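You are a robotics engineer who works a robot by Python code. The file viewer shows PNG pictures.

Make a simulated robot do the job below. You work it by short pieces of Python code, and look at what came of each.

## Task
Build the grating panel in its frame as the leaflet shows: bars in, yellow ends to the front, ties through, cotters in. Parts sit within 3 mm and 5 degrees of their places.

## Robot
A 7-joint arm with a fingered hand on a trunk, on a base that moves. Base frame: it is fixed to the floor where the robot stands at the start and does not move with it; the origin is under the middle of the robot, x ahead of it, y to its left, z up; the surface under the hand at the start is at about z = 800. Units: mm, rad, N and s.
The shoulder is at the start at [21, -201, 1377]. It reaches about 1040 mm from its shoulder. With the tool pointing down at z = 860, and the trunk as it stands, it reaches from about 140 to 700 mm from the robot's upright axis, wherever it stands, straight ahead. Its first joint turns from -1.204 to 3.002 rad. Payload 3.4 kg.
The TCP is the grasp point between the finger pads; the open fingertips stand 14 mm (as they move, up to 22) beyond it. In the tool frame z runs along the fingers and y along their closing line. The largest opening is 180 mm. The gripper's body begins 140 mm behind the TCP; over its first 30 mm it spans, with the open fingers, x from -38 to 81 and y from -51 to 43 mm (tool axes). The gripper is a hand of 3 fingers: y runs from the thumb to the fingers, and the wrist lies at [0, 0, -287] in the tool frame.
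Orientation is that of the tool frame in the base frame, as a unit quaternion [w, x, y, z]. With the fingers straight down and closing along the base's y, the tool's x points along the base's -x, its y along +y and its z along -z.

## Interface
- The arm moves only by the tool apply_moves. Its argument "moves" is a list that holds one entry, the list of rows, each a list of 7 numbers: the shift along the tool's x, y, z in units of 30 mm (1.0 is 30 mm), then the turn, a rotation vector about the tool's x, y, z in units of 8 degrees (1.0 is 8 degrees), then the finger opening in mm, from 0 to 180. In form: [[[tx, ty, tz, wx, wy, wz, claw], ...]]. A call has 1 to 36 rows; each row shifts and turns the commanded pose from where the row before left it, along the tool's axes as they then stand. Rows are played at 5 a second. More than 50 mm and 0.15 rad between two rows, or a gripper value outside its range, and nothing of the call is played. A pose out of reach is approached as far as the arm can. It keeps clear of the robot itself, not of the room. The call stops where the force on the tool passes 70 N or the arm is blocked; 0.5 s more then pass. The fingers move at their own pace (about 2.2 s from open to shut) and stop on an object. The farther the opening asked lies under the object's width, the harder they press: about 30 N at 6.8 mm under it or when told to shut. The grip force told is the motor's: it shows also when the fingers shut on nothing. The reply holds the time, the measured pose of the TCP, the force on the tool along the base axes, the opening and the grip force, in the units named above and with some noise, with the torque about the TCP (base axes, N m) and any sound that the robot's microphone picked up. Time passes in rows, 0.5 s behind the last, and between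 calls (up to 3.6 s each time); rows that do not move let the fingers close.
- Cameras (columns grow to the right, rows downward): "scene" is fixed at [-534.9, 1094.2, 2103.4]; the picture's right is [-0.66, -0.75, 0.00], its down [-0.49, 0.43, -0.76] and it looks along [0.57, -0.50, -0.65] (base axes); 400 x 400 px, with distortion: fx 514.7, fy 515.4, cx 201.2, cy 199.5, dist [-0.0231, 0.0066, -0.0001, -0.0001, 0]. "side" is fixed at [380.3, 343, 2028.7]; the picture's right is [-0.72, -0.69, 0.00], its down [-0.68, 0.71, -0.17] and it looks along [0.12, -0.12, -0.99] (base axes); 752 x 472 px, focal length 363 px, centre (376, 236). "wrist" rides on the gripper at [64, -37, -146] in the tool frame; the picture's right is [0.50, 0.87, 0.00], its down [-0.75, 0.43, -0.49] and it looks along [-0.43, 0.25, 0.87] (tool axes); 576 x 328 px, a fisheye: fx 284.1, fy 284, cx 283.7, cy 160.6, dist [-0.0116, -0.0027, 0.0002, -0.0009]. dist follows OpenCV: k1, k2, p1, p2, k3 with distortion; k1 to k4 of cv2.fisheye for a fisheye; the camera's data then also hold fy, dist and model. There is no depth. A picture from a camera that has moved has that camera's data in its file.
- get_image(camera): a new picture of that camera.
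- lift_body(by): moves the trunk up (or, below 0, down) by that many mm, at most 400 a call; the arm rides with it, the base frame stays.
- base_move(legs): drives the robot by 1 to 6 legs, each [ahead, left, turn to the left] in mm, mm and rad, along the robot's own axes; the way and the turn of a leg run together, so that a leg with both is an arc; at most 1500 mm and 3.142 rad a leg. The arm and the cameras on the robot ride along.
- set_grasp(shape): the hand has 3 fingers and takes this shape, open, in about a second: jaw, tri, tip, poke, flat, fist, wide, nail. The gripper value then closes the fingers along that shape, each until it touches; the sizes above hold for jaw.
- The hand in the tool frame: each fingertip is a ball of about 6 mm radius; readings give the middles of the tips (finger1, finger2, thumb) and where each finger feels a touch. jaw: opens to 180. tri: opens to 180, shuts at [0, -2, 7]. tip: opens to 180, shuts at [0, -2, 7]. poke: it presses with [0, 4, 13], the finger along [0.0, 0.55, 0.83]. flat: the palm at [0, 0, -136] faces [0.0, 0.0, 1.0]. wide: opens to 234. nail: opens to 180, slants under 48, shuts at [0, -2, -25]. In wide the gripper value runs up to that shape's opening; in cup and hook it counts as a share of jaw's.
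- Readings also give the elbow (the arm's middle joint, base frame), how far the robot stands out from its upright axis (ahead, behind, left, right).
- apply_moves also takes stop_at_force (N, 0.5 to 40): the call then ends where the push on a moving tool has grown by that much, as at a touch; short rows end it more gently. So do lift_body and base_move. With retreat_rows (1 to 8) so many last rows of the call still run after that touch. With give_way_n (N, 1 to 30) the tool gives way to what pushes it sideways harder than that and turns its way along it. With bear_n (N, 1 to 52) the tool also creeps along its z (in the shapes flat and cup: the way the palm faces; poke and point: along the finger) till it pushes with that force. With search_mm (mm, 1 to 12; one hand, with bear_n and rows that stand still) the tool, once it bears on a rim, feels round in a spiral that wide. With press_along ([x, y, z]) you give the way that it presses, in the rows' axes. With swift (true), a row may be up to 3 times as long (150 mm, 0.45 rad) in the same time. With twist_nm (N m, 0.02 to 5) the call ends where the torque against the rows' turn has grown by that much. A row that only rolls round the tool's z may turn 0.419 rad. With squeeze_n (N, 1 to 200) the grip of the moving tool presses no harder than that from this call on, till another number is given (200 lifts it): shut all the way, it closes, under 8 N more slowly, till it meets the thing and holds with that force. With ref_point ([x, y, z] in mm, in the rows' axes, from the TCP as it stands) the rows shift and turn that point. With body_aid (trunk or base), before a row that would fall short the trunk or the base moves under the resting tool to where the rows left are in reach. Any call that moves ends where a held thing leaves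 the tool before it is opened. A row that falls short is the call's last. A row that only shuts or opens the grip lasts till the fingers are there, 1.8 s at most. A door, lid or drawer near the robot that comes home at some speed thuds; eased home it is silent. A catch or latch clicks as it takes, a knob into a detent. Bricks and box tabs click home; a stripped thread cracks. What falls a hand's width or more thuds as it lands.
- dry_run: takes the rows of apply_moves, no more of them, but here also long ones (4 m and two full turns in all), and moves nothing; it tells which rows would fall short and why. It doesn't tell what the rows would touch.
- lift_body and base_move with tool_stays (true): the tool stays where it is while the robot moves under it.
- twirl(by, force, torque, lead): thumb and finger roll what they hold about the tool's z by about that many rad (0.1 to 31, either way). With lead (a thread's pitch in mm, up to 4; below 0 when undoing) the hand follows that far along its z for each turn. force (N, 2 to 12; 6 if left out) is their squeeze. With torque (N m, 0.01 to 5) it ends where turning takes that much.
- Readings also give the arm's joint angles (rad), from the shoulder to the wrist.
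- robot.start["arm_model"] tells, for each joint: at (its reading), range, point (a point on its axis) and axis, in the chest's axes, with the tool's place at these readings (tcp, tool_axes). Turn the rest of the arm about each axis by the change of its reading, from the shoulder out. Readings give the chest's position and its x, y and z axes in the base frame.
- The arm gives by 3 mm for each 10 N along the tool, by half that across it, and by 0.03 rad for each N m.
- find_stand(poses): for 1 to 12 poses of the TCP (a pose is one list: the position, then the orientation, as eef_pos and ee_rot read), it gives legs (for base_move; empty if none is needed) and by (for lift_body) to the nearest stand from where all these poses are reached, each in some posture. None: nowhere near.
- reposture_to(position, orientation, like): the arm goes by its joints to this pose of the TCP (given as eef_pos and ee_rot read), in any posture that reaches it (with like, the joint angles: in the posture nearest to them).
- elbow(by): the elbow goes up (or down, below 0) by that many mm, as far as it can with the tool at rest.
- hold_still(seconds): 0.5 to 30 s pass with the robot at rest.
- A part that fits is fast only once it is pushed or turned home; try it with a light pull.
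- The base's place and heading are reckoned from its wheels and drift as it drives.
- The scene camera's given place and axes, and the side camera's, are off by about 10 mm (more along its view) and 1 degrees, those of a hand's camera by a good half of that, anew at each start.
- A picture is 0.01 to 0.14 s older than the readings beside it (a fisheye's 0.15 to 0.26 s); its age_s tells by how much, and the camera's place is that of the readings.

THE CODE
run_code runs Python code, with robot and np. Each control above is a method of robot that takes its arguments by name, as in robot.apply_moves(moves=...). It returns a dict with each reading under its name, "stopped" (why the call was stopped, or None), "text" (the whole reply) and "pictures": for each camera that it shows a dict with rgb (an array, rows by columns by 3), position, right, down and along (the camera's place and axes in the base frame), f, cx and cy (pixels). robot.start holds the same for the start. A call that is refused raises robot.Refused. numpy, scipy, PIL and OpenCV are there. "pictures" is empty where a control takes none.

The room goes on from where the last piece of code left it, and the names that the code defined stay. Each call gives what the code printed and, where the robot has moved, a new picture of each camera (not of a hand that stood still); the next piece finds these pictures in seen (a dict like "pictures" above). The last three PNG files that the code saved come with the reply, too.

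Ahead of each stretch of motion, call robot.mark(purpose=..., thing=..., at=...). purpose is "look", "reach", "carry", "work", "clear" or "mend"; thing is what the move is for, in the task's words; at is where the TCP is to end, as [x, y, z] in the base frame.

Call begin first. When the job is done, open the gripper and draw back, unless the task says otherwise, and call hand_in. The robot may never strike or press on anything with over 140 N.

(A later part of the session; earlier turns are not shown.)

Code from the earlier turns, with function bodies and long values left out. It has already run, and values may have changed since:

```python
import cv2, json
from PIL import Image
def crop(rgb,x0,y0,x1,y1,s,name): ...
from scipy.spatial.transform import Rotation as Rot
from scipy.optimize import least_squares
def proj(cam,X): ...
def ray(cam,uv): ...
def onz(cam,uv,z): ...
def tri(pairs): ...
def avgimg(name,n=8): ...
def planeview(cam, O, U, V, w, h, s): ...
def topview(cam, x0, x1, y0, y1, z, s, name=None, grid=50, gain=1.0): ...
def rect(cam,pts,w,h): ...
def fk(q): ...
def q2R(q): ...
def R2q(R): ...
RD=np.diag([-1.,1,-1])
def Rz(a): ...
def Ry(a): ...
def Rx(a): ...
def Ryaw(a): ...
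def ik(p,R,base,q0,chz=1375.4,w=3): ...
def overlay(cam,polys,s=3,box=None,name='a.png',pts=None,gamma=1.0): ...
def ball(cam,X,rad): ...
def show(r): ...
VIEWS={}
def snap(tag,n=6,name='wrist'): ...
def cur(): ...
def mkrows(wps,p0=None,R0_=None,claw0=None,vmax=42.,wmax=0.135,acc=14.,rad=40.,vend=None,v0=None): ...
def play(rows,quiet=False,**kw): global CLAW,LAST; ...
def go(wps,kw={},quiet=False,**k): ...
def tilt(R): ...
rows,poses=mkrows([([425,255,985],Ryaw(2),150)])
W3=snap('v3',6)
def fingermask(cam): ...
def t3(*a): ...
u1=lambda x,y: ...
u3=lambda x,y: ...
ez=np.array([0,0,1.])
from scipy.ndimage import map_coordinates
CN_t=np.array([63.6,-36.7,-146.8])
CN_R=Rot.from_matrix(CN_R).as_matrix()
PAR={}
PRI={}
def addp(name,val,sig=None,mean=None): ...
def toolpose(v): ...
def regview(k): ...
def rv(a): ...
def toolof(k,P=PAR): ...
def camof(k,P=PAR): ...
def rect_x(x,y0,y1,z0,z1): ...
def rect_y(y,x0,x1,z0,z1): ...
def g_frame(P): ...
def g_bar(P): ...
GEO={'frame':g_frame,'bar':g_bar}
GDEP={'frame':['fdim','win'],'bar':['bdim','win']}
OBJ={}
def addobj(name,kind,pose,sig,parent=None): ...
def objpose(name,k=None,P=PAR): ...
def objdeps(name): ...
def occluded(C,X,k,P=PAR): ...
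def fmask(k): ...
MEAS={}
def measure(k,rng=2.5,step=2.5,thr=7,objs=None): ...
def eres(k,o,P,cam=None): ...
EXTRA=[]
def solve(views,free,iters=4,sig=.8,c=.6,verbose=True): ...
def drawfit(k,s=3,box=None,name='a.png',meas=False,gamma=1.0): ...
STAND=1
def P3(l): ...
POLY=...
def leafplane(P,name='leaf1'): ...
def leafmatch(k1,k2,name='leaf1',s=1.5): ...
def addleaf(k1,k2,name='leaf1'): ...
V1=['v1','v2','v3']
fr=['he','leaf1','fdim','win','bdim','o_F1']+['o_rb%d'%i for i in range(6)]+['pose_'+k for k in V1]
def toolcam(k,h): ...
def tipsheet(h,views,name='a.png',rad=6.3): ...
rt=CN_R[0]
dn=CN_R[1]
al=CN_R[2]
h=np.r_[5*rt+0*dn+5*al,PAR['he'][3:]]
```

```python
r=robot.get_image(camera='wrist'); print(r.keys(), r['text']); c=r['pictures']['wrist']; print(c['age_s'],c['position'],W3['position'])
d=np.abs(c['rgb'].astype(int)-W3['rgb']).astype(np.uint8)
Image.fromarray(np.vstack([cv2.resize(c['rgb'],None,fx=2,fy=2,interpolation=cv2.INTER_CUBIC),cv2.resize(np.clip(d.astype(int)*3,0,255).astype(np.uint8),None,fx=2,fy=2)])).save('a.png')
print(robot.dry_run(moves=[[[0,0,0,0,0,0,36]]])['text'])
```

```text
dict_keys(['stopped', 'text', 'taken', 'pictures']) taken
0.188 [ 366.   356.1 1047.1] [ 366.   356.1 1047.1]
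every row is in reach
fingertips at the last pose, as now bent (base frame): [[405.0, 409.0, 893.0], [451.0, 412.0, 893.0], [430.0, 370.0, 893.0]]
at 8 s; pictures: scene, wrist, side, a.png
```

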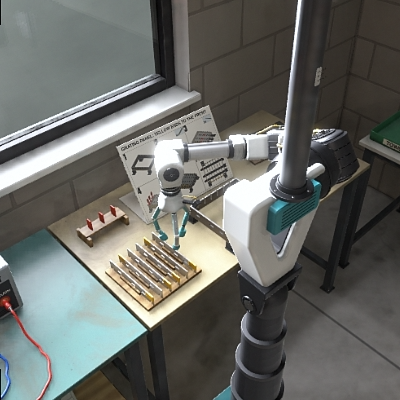

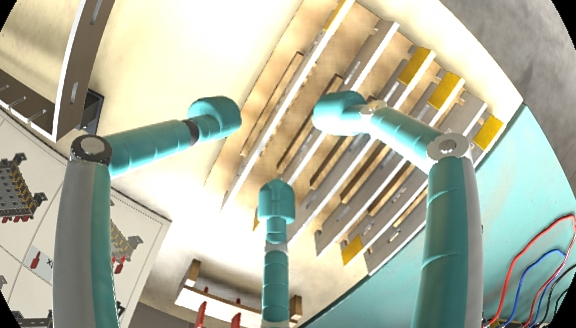

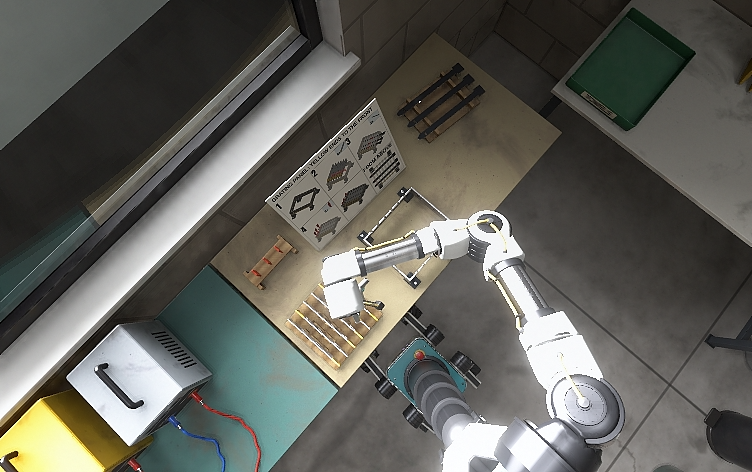

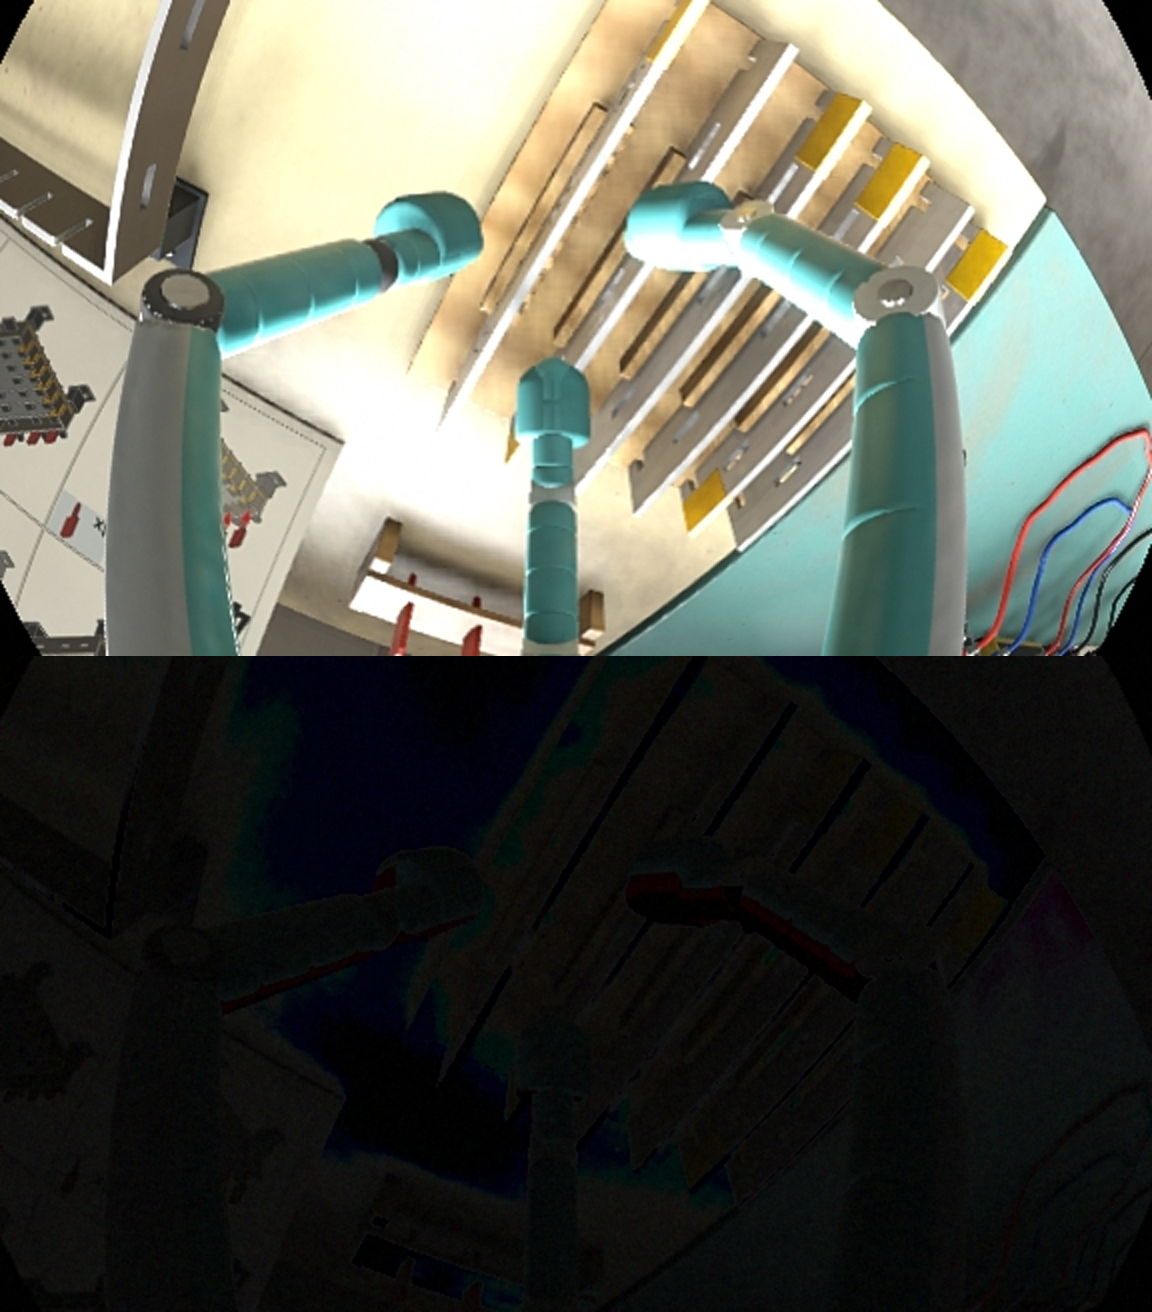

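```python
def outline(k,fi,h,rad=48):
    v=VIEWS[k]; c=toolcam(k,h); t=np.array(v['reading']['fingertips'][fi]); im=v['rgbf']
    u0=proj(c,t+np.r_[t[:2]/np.linalg.norm(t[:2])*4,-7])[0]
    teal=(im[...,1]-im[...,0])/(im[...,1]+20)
    d=proj(c,t+np.r_[-t[:2]/np.linalg.norm(t[:2])*3,6])[0]-u0; a0=np.arctan2(d[1],d[0]); out=[]
    for a in a0+np.radians(np.arange(-125,126,5)):
        s=np.arange(2,rad,.25); Q=u0+np.outer(s,[np.cos(a),np.sin(a)])
        tl=map_coordinates(teal,[Q[:,1],Q[:,0]],order=1); i=np.where(tl<.08)[0]
        if not len(i): continue
        i=i[0]; col=np.stack([map_coordinates(im[...,q],[Q[:,1],Q[:,0]],order=1) for q in range(3)],1)
        if i<14 or i>len(s)-10 or col[i-10,1]>215: continue
        g=np.linalg.norm(col[2:]-col[:-2],axis=1); j=i-7+np.argmax(g[i-8:i+6]); out.append(Q[j])
    return np.array(out)
h=np.r_[5.9*rt-2*dn+7.5*al,PAR['he'][3:]]
OUT={(k,f):outline(k,f,h) for k in V1 for f in range(3)}
def padsdf(X,t,inc,g):
    rb,rc,offs,z0,z1=g; e=np.r_[t[:2]/np.linalg.norm(t[:2]),0]; a=np.cos(inc)*np.array([0,0,1.])-np.sin(inc)*e; b=np.cos(inc)*e+np.sin(inc)*np.array([0,0,1.])
    Y=X-t; d1=np.linalg.norm(Y,axis=-1)-rb
    z=Y@a; rr=np.linalg.norm(Y-z[...,None]*a-offs*b,axis=-1)-rc; zz=np.maximum(z-z1,z0-z)
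    d2=np.minimum(np.maximum(rr,zz),0)+np.hypot(np.maximum(rr,0),np.maximum(zz,0))
    return np.minimum(d1,d2)
def tipsof(k,x):
    T=np.array(VIEWS[k]['reading']['fingertips'],float)
    if k=='v3': T[:,:2]*=x[11]
    return T
def fres(x):
    hh=np.r_[x[:3],PAR['he'][3:]]; r=[]
    for (k,f),o in OUT.items():
        c=toolcam(k,hh); t=tipsof(k,x)[f]; d=ray(c,o); L=np.linalg.norm(t-c['position'])
        X=c['position']+d[:,None,:]*(L+np.arange(-30,15,.25))[None,:,None]
        r.append(padsdf(X,t,x[8+V1.index(k)],x[3:8]).min(1))
    return np.concatenate(r+[[(x[3]-6)*3]])
x0=np.r_[h[:3],6,11,5,-16,0,-.1,0.05,.5,1.15]
s=least_squares(fres,x0,loss='cauchy',f_scale=.3,diff_step=1e-3,x_scale=[1,1,1,1,1,1,1,1,.1,.1,.1,.05]); XF=s.x; print(XF,np.degrees(XF[8:11]),np.median(np.abs(s.fun)))
print(np.sqrt(np.diag(np.linalg.pinv(s.jac.T@s.jac)))*.4)
rows=[]
for k in V1:
    c=toolcam(k,np.r_[XF[:3],PAR['he'][3:]]); row=[]
    for f,t in enumerate(tipsof(k,XF)):
        inc=XF[8+V1.index(k)]; e=np.r_[t[:2]/np.linalg.norm(t[:2]),0]; a=np.cos(inc)*ez-np.sin(inc)*e; b=np.cos(inc)*e+np.sin(inc)*ez; n=np.cross(a,b); tt=np.linspace(0,2*np.pi,30)
        ring=lambda z:t+a*z+b*XF[5]+XF[4]*(np.outer(np.cos(tt),b)+np.outer(np.sin(tt),n))
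        u=np.round(proj(c,t+5*e-6*ez)[0]).astype(int); bx=(u[0]-36,u[1]-32,u[0]+36,u[1]+32)
        im=overlay(c,[ball(c,t,XF[3]),ring(XF[6]),ring(XF[7])],8,bx,None,pts=[t],gamma=.8)
        for q in (OUT[k,f]-bx[:2]+.5)*8: cv2.circle(im,(int(q[0]),int(q[1])),2,(0,0,255),-1)
        row.append(im)
    rows.append(np.hstack(row))
Image.fromarray(np.vstack(rows)).save('a.png')
```

```text
Traceback (most recent call last):
  File "code18", line 35, in <module>
    s=least_squares(fres,x0,loss='cauchy',f_scale=.3,diff_step=1e-3,x_scale=[1,1,1,1,1,1,1,1,.1,.1,.1,.05]); XF=s.x; print(XF,np.degrees(XF[8:11]),np.median(np.abs(s.fun)))
  File "code18", line 30, in fres
    c=toolcam(k,hh); t=tipsof(k,x)[f]; d=ray(c,o); L=np.linalg.norm(t-c['position'])
                                         ~~~^^^^^
  File "code2", line 25, in ray
    x=(uv[:,0]-cam['cx'])/cam['f']; y=(uv[:,1]-cam['cy'])/fy
       ~~^^^^^
IndexError: index 0 is out of bounds for axis 1 with size 0
at 8 s; pictures: none, as the robot has not moved
```

```python
print({k:len(v) for k,v in OUT.items()})
OUT={k:v for k,v in OUT.items() if len(v)}
s=least_squares(fres,x0,loss='cauchy',f_scale=.3,x_scale=[1,1,1,1,1,1,1,1,.1,.1,.1,.05]); XF=s.x; print(XF,np.degrees(XF[8:11]),np.median(np.abs(s.fun)))
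print(np.sqrt(np.diag(np.linalg.pinv(s.jac.T@s.jac)))*.4)
def padsheet():
  rows=[]
  for k in V1:
    c=toolcam(k,np.r_[XF[:3],PAR['he'][3:]]); row=[]
    for f,t in enumerate(tipsof(k,XF)):
        inc=XF[8+V1.index(k)]; e=np.r_[t[:2]/np.linalg.norm(t[:2]),0]; a=np.cos(inc)*ez-np.sin(inc)*e; b=np.cos(inc)*e+np.sin(inc)*ez; n=np.cross(a,b); tt=np.linspace(0,2*np.pi,30)
        ring=lambda z:t+a*z+b*XF[5]+XF[4]*(np.outer(np.cos(tt),b)+np.outer(np.sin(tt),n))
        u=np.round(proj(c,t+5*e-6*ez)[0]).astype(int); bx=(u[0]-36,u[1]-32,u[0]+36,u[1]+32)
        im=overlay(c,[ball(c,t,XF[3]),ring(XF[6]),ring(XF[7])],8,bx,None,pts=[t],gamma=.8)
        if (k,f) in OUT:
            for q in (OUT[k,f]-bx[:2]+.5)*8: cv2.circle(im,(int(q[0]),int(q[1])),2,(0,0,255),-1)
        row.append(im)
    rows.append(np.hstack(row))
  Image.fromarray(np.vstack(rows)).save('a.png')
padsheet()
```

```text
{('v1', 0): 31, ('v1', 1): 50, ('v1', 2): 47, ('v2', 0): 21, ('v2', 1): 51, ('v2', 2): 38, ('v3', 0): 0, ('v3', 1): 51, ('v3', 2): 29}
[  1.83   5.7    7.45   6.03  11.66   5.84 -14.94   0.04  -0.11  -0.16   0.52   1.15] [-6.46 -9.12 29.6 ] 0.3492946800515142
[ 0.22  0.11  0.45  0.13  0.09  0.28 33.14  0.14  0.02  0.08  0.05  0.01]
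at 8 s; pictures: a.png
```

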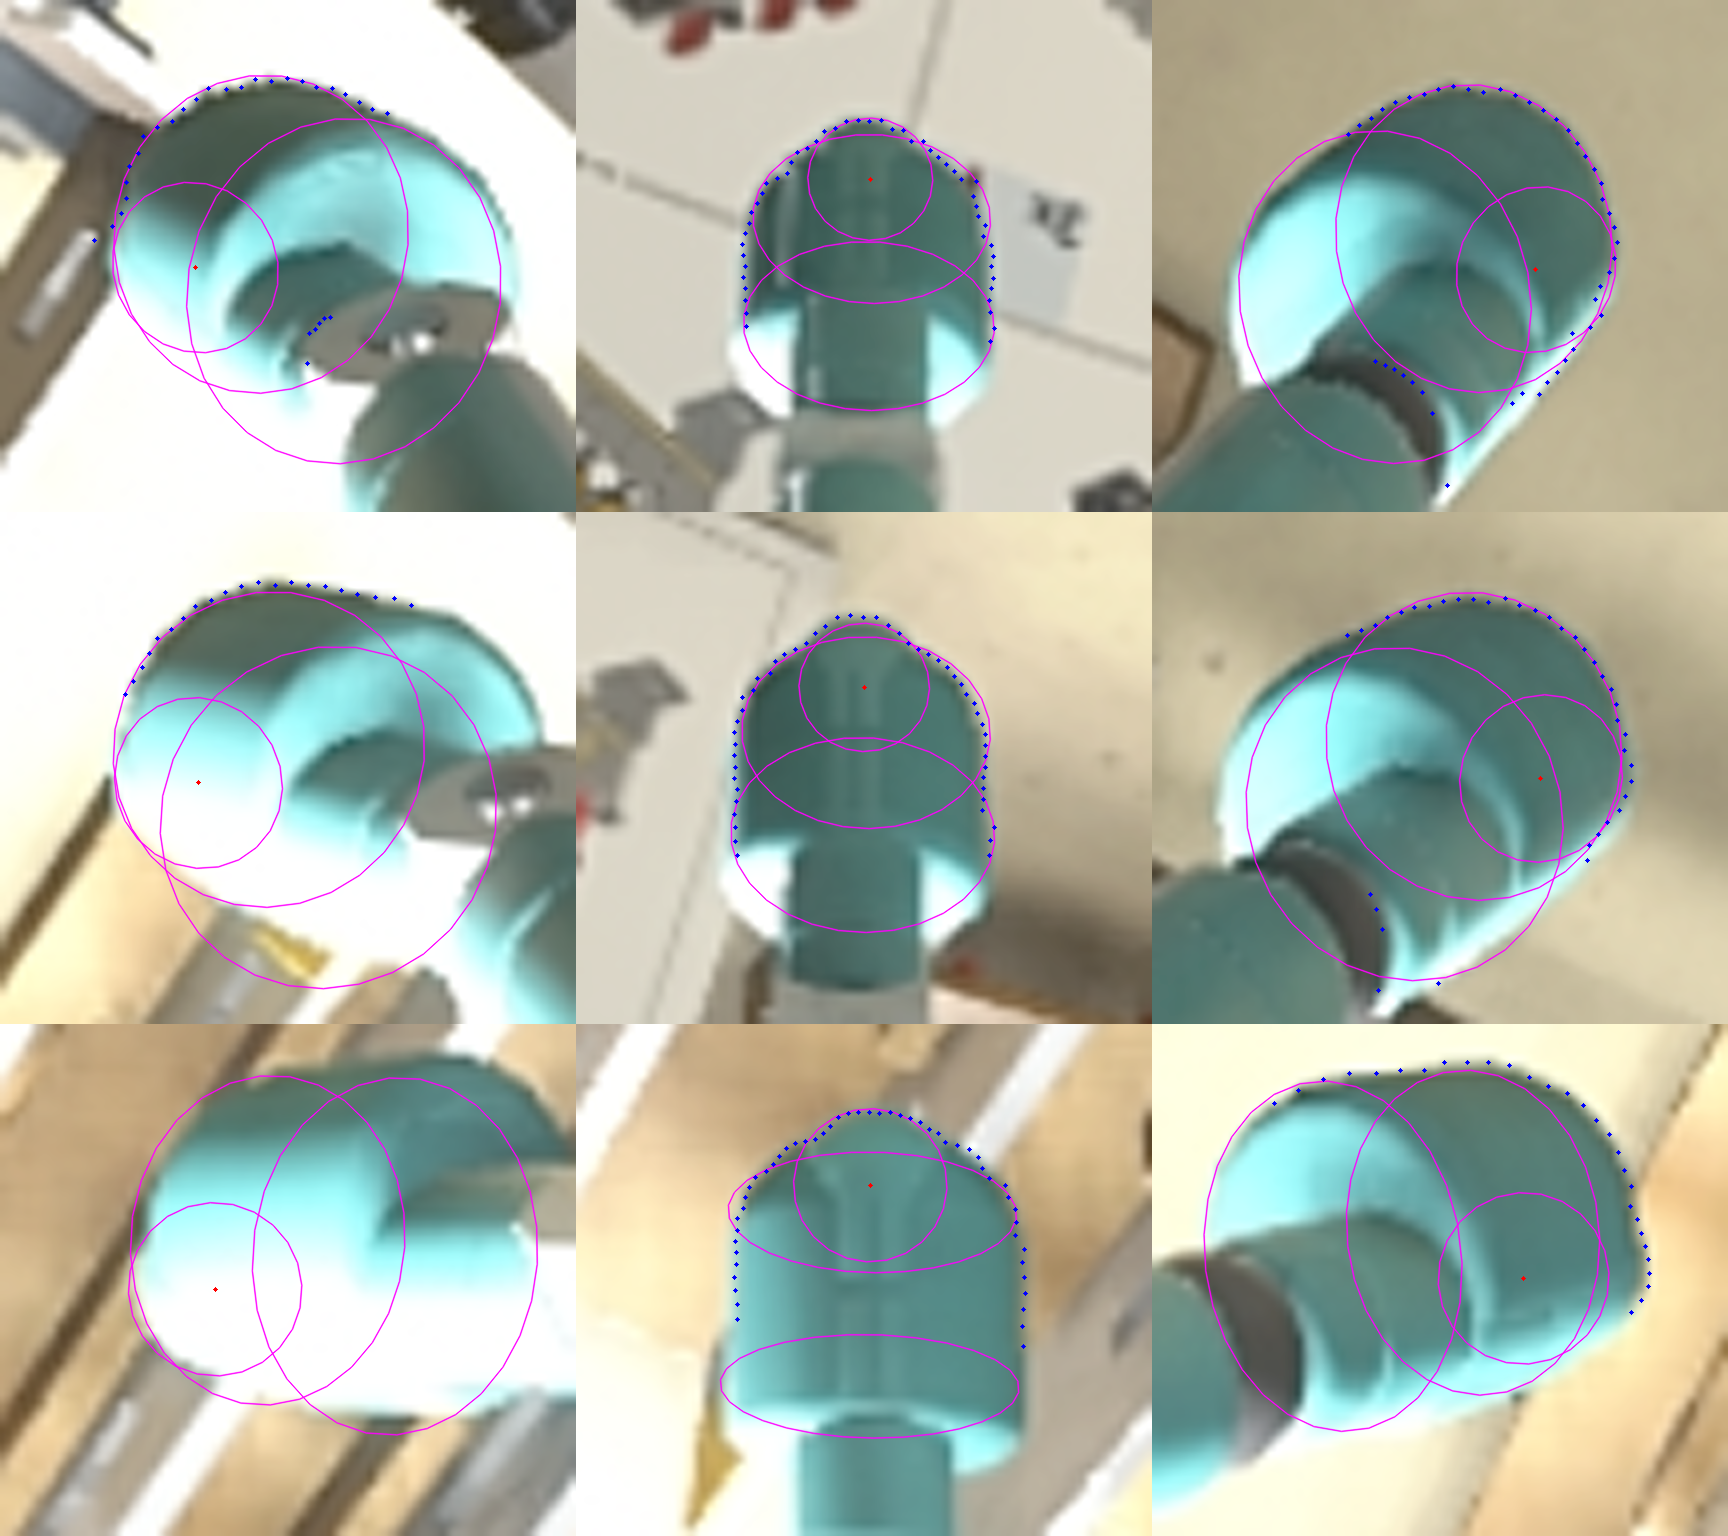

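```python
PRI['he']=(np.r_[XF[:3],0,0,0],np.array([1.2,1.,1.5,.6,.6,.6]))
dh=XF[:3]-PAR['he'][:3]; PAR['he'][:3]=XF[:3]
for o in ['F1']+['rb%d'%i for i in range(6)]:
    PAR['o_'+o][:3]+=RD@dh; PRI['o_'+o][1][:3]=100; PRI['o_'+o][1][3]=20
PRI['leaf1'][1][0]=100; PRI['pose_v3'][1][:3]=[.6,.8,1.0]
solve(V1,fr,iters=5,verbose=['he','o_','fdim','bdim'])
def still(rows,n=1,claw=None): return rows+[[0,0,0,0,0,0,rows[-1][6] if claw is None else claw]]*n
def grasp_bar(i,depth=2.,yoff=2.7):
    q=PAR['o_rb%d'%i]; yw=q[3]-(180 if q[3]>90 else 0); R=Ryaw(yw)
    return q[:3]+R[:,1]*yoff-depth*ez,R
g,Rg=grasp_bar(0); print(g,tilt(Rg))
p0,R0_=toolof('v3')
rows,_=mkrows([(g+[0,0,25],Rg,30),(g,Rg,30)],p0,R0_,36,vmax=12,wmax=.05,acc=5)
robot.mark(purpose='reach',thing='first bar',at=g.tolist())
r=play(still(rows),stop_at_force=5); print(r['stopped'],tilt(cur()[1]))
W=snap('v4',5); regview('v4'); W['objs']=VIEWS['v3']['objs']
drawfit('v4',5,(130,0,480,300));
```

```text
n 2242 median|r| 0.149
  he [ 1.85  5.7   7.43  0.09 -0.07  0.17] +- [1.2  1.   1.5  0.12 0.14 0.18]
  fdim [196.86 233.48   5.4   39.13  31.89   5.07  23.76] +- [0.63 0.7  0.1  0.23 0.14 0.35 0.47]
  bdim [214.76   4.48  34.95  95.3    6.01  11.5   32.56  22.54  17.38] +- [0.84 0.08 0.4  0.43 0.44 2.   0.26 0.35 0.23]
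  o_F1 [437.87 123.07 875.98   1.96  -0.05  -0.04] +- [1.48 1.25 1.74 0.18 0.09 0.09]
  o_rb0 [431.99 398.22 848.58   3.44   0.03   0.13] +- [1.52 1.37 1.88 0.2  0.1  0.3 ]
  o_rb1 [430.25 433.95 848.75 183.54  -0.02  -0.14] +- [1.52 1.44 1.92 0.22 0.1  0.41]
  o_rb2 [427.64 469.45 848.99   3.46   0.01  -0.26] +- [1.55 1.54 1.99 0.23 0.1  0.48]
  o_rb3 [425.42 505.32 848.65   3.55  -0.    -0.2 ] +- [1.58 1.63 2.   0.25 0.1  0.54]
  o_rb4 [423.4  540.68 849.09 183.67   0.     0.03] +- [1.63 1.74 2.03 0.28 0.1  0.68]
  o_rb5 [421.06 576.46 848.92   3.63  -0.     0.36] +- [1.68 1.88 2.08 0.32 0.1  1.11]
[431.83 400.92 846.58] [3.44 0.   0.  ]
clock: 10.5
eef_pos: [431.4, 400.5, 846.6]
ee_rot: [-0.003, -0.029, 1.0, 0.0]
force: [0.4, -0.2, 0.3]
torque: [-0.01, 0.02, -0.03]
gripper_width: 29.8
grip_force: 0.0
fingertips: [[17.5, 10.9, 6.8], [-18.0, 10.5, 7.0], [-0.4, -22.3, 7.4]]
joint angles: [0.888, 0.508, -1.26, 1.621, -2.161, 1.55, 2.534]
joints allow a turn about the tool's z of: [1.047, -5.585]
robot x, y, heading: [-15.6, 445.8, -0.005]
chest position: [-13.6, 439.6, 1376.2]
None [3.32 0.34 0.01]
at 11 s; pictures: scene, wrist, side, a.png
```

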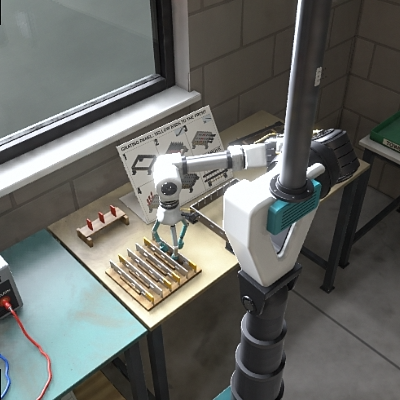

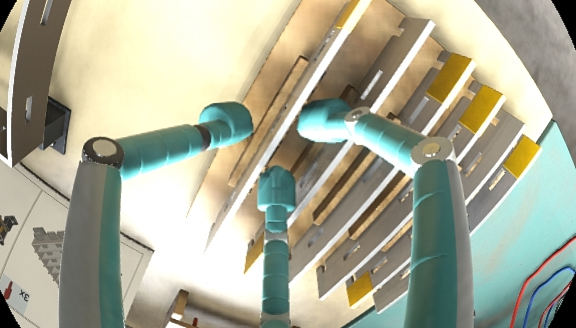

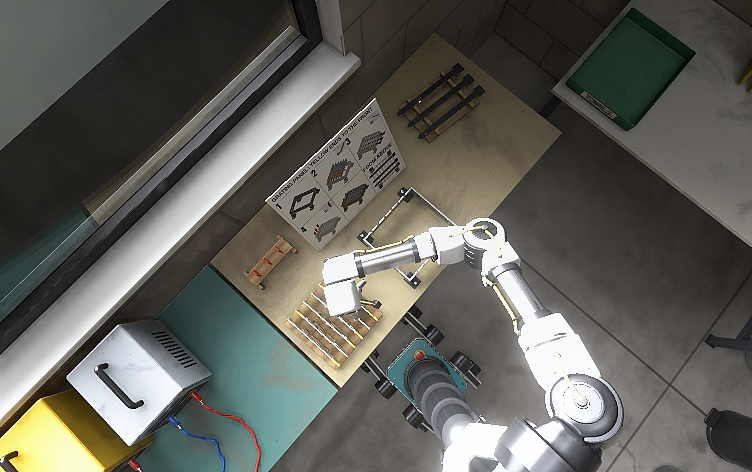

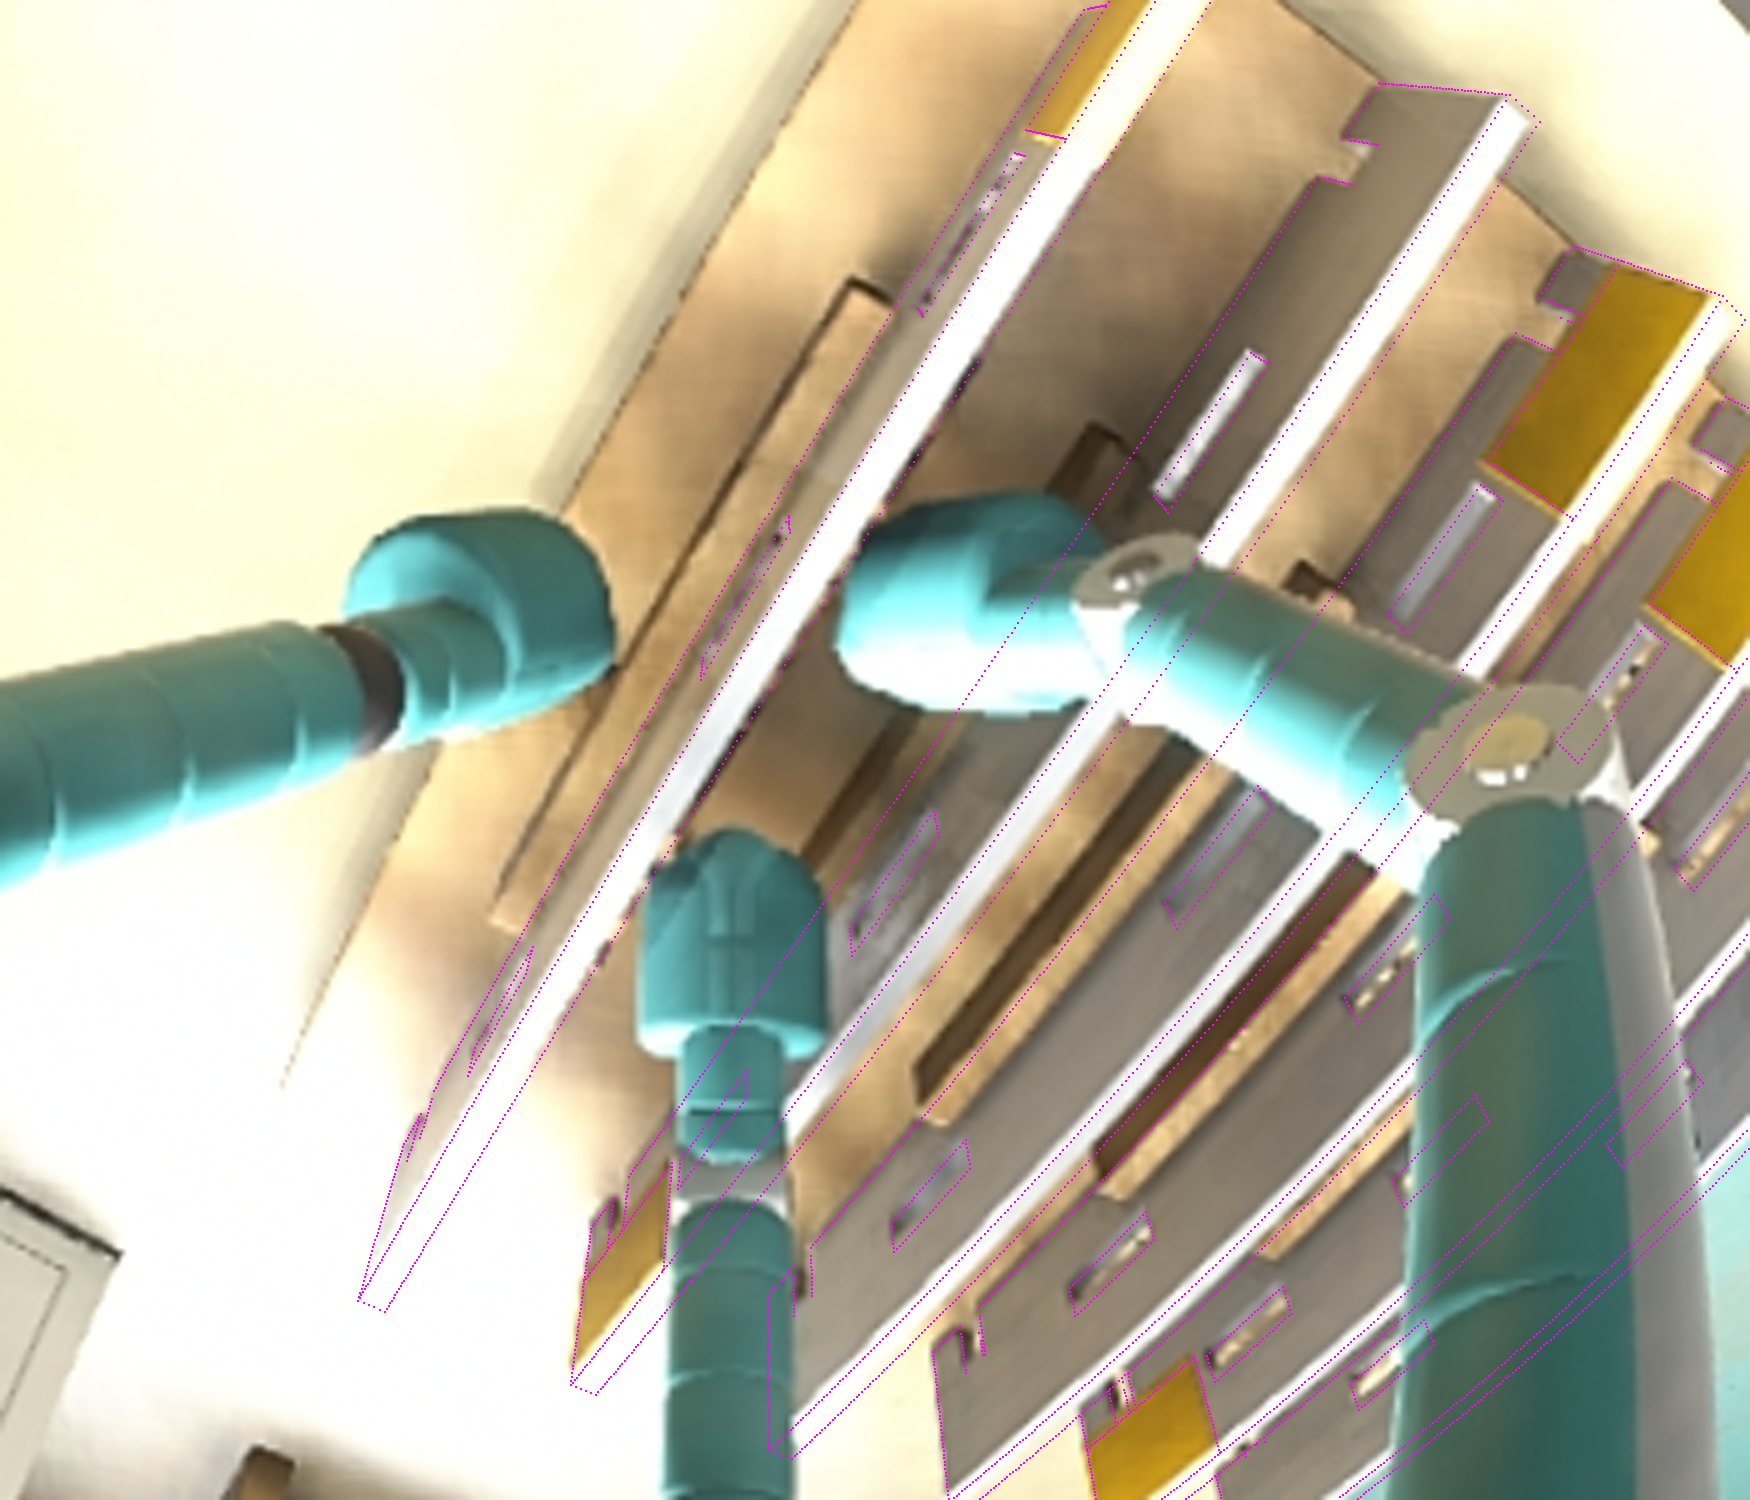

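```python
robot.mark(purpose='reach',thing='first bar',at=g.tolist())
r=play([[0,0,0,0,0,0,0]]*2)
W=snap('v5',5); regview('v5'); W['objs']=VIEWS['v3']['objs']
drawfit('v5',5,(130,0,480,300));
```

```text
clock: 12.5
eef_pos: [431.9, 400.9, 846.3]
ee_rot: [-0.003, -0.029, 1.0, 0.0]
force: [0.1, -0.9, -0.2]
mean force: [-0.04, 0.02, 0.09]
torque: [0.0, -0.03, -0.03]
gripper_width: 4.3
grip_force: 30.1
fingertips: [[2.3, 4.0, 4.5], [-1.4, 3.2, 6.1], [0.6, -6.2, 5.4]]
touch: [-, -, [-0.4, -3.1, 6.5]]
joint angles: [0.887, 0.508, -1.26, 1.621, -2.161, 1.548, 2.534]
joints allow a turn about the tool's z of: [1.047, -5.585]
robot x, y, heading: [-15.6, 445.8, -0.005]
chest position: [-13.3, 439.6, 1376.2]
at 13 s; pictures: scene, wrist, side, a.png
```

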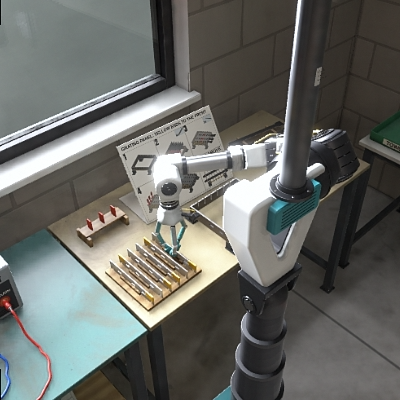

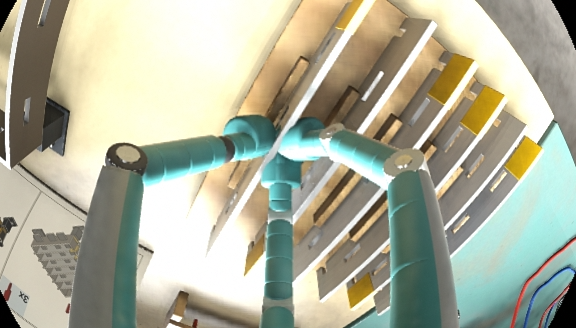

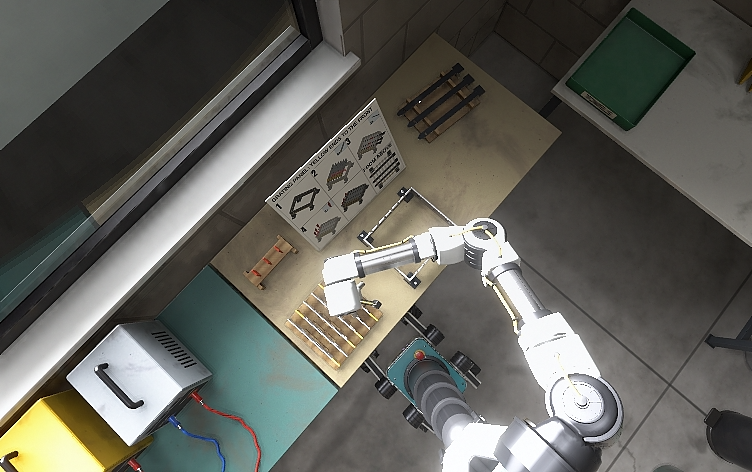

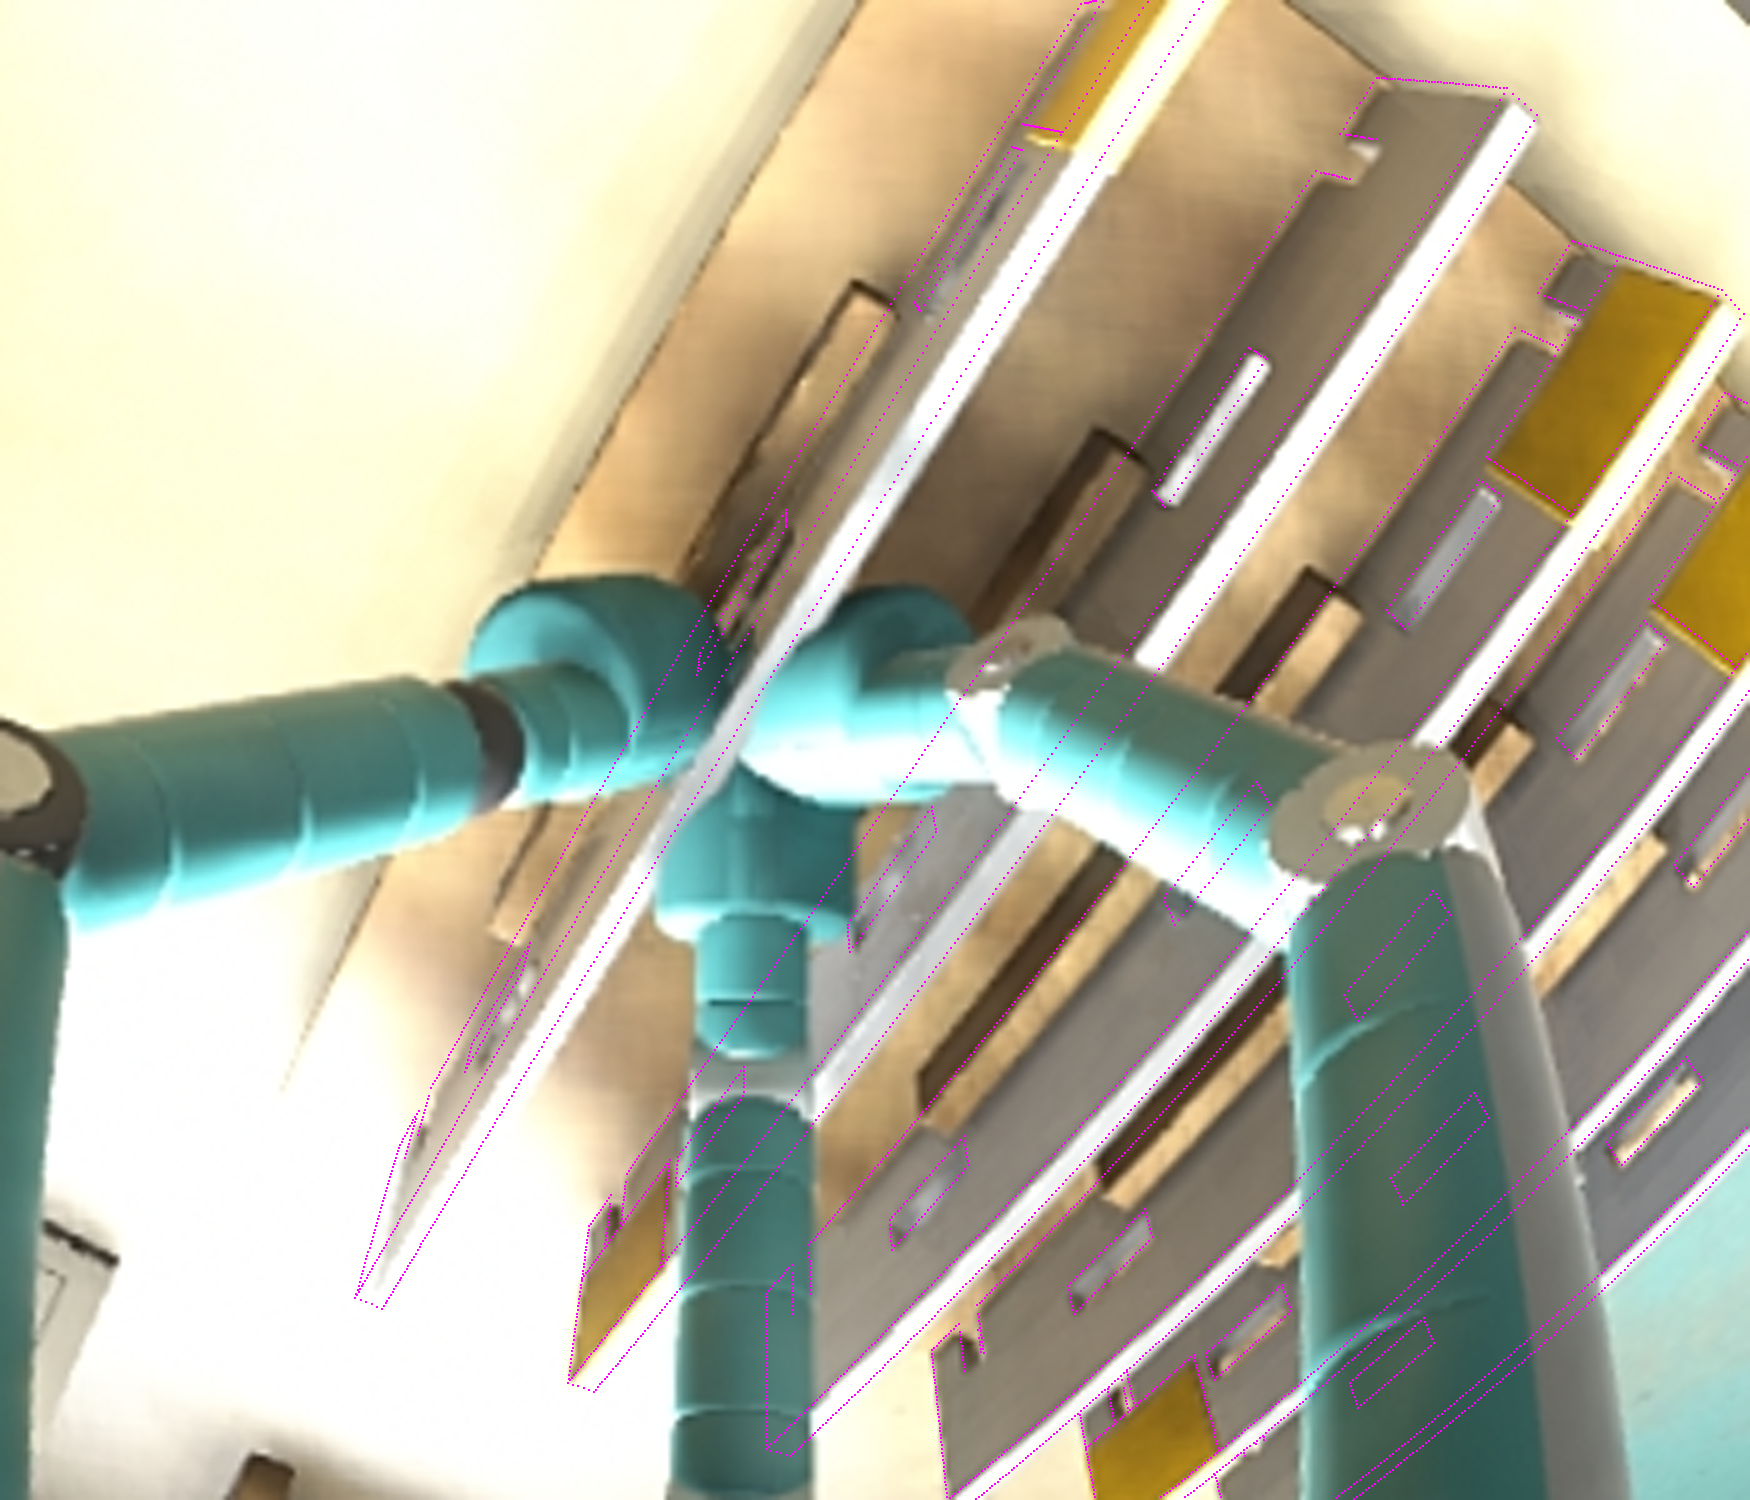

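```python
def slotpose(i,F='F1'):
    p,R=objpose(F); return p+R@np.array([0,(i-2.5)*PAR['fdim'][4],0]),PAR['o_'+F][3]
sp,yw=slotpose(5); Rh=Ryaw(yw); hov=sp+Rh[:,1]*1.3+ez*(33+11)
p0,R0_=toolof('v5')
rows,poses=mkrows([(p0+[0,0,22],None,0,10),(p0+[0,0,100],None,0,30),(hov+[0,0,25],Rh,0,36),(hov,Rh,0,14)],p0,R0_,0,vmax=36,acc=9,rad=35)
print(len(rows),hov); print(np.array([p for p,R in poses]))
robot.mark(purpose='carry',thing='first bar',at=hov.tolist())
r=play(still(rows,2)); print(tilt(cur()[1]))
W=snap('v6',6); regview('v6')
addobj('h0','bar',[0,-1.3,2,0,0,0],[3,2,3,3,3,5],'tool'); W['objs']=['F1','h0']
drawfit('v6',3);
```

```text
15 [435.1  204.05 919.92]
[[432.22 401.   853.96]
 [432.22 401.   863.42]
 [432.22 401.   874.09]
 [432.22 401.   892.01]
 [432.22 400.68 917.49]
 [432.35 392.24 937.38]
 [432.69 368.86 945.91]
 [433.18 334.87 945.76]
 [433.68 300.82 945.54]
 [434.18 266.76 945.32]
 [434.62 236.31 945.13]
 [434.95 214.03 944.85]
 [435.08 205.16 938.77]
 [435.1  204.05 926.93]
 [435.1  204.05 919.92]]
clock: 16.1
eef_pos: [434.9, 203.4, 920.1]
ee_rot: [0.001, -0.021, 1.0, -0.002]
force: [-0.5, 0.0, -2.1]
mean force: [0.3, -0.17, -3.14]
torque: [0.02, 0.01, -0.01]
gripper_width: 4.4
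grip_force: 29.6
fingertips: [[2.3, 4.0, 4.5], [-1.4, 3.2, 6.1], [0.6, -6.2, 5.4]]
touch: [-, -, [-0.3, -3.2, 4.8]]
joint angles: [0.899, 0.97, -1.124, 1.806, -1.962, 1.534, 2.285]
joints allow a turn about the tool's z of: [0.698, -5.236]
robot x, y, heading: [-15.6, 445.8, -0.005]
chest position: [-12.9, 437.3, 1377.0]
[ 2.41 -0.11 -0.23]
at 16 s; pictures: scene, wrist, side, a.png
```

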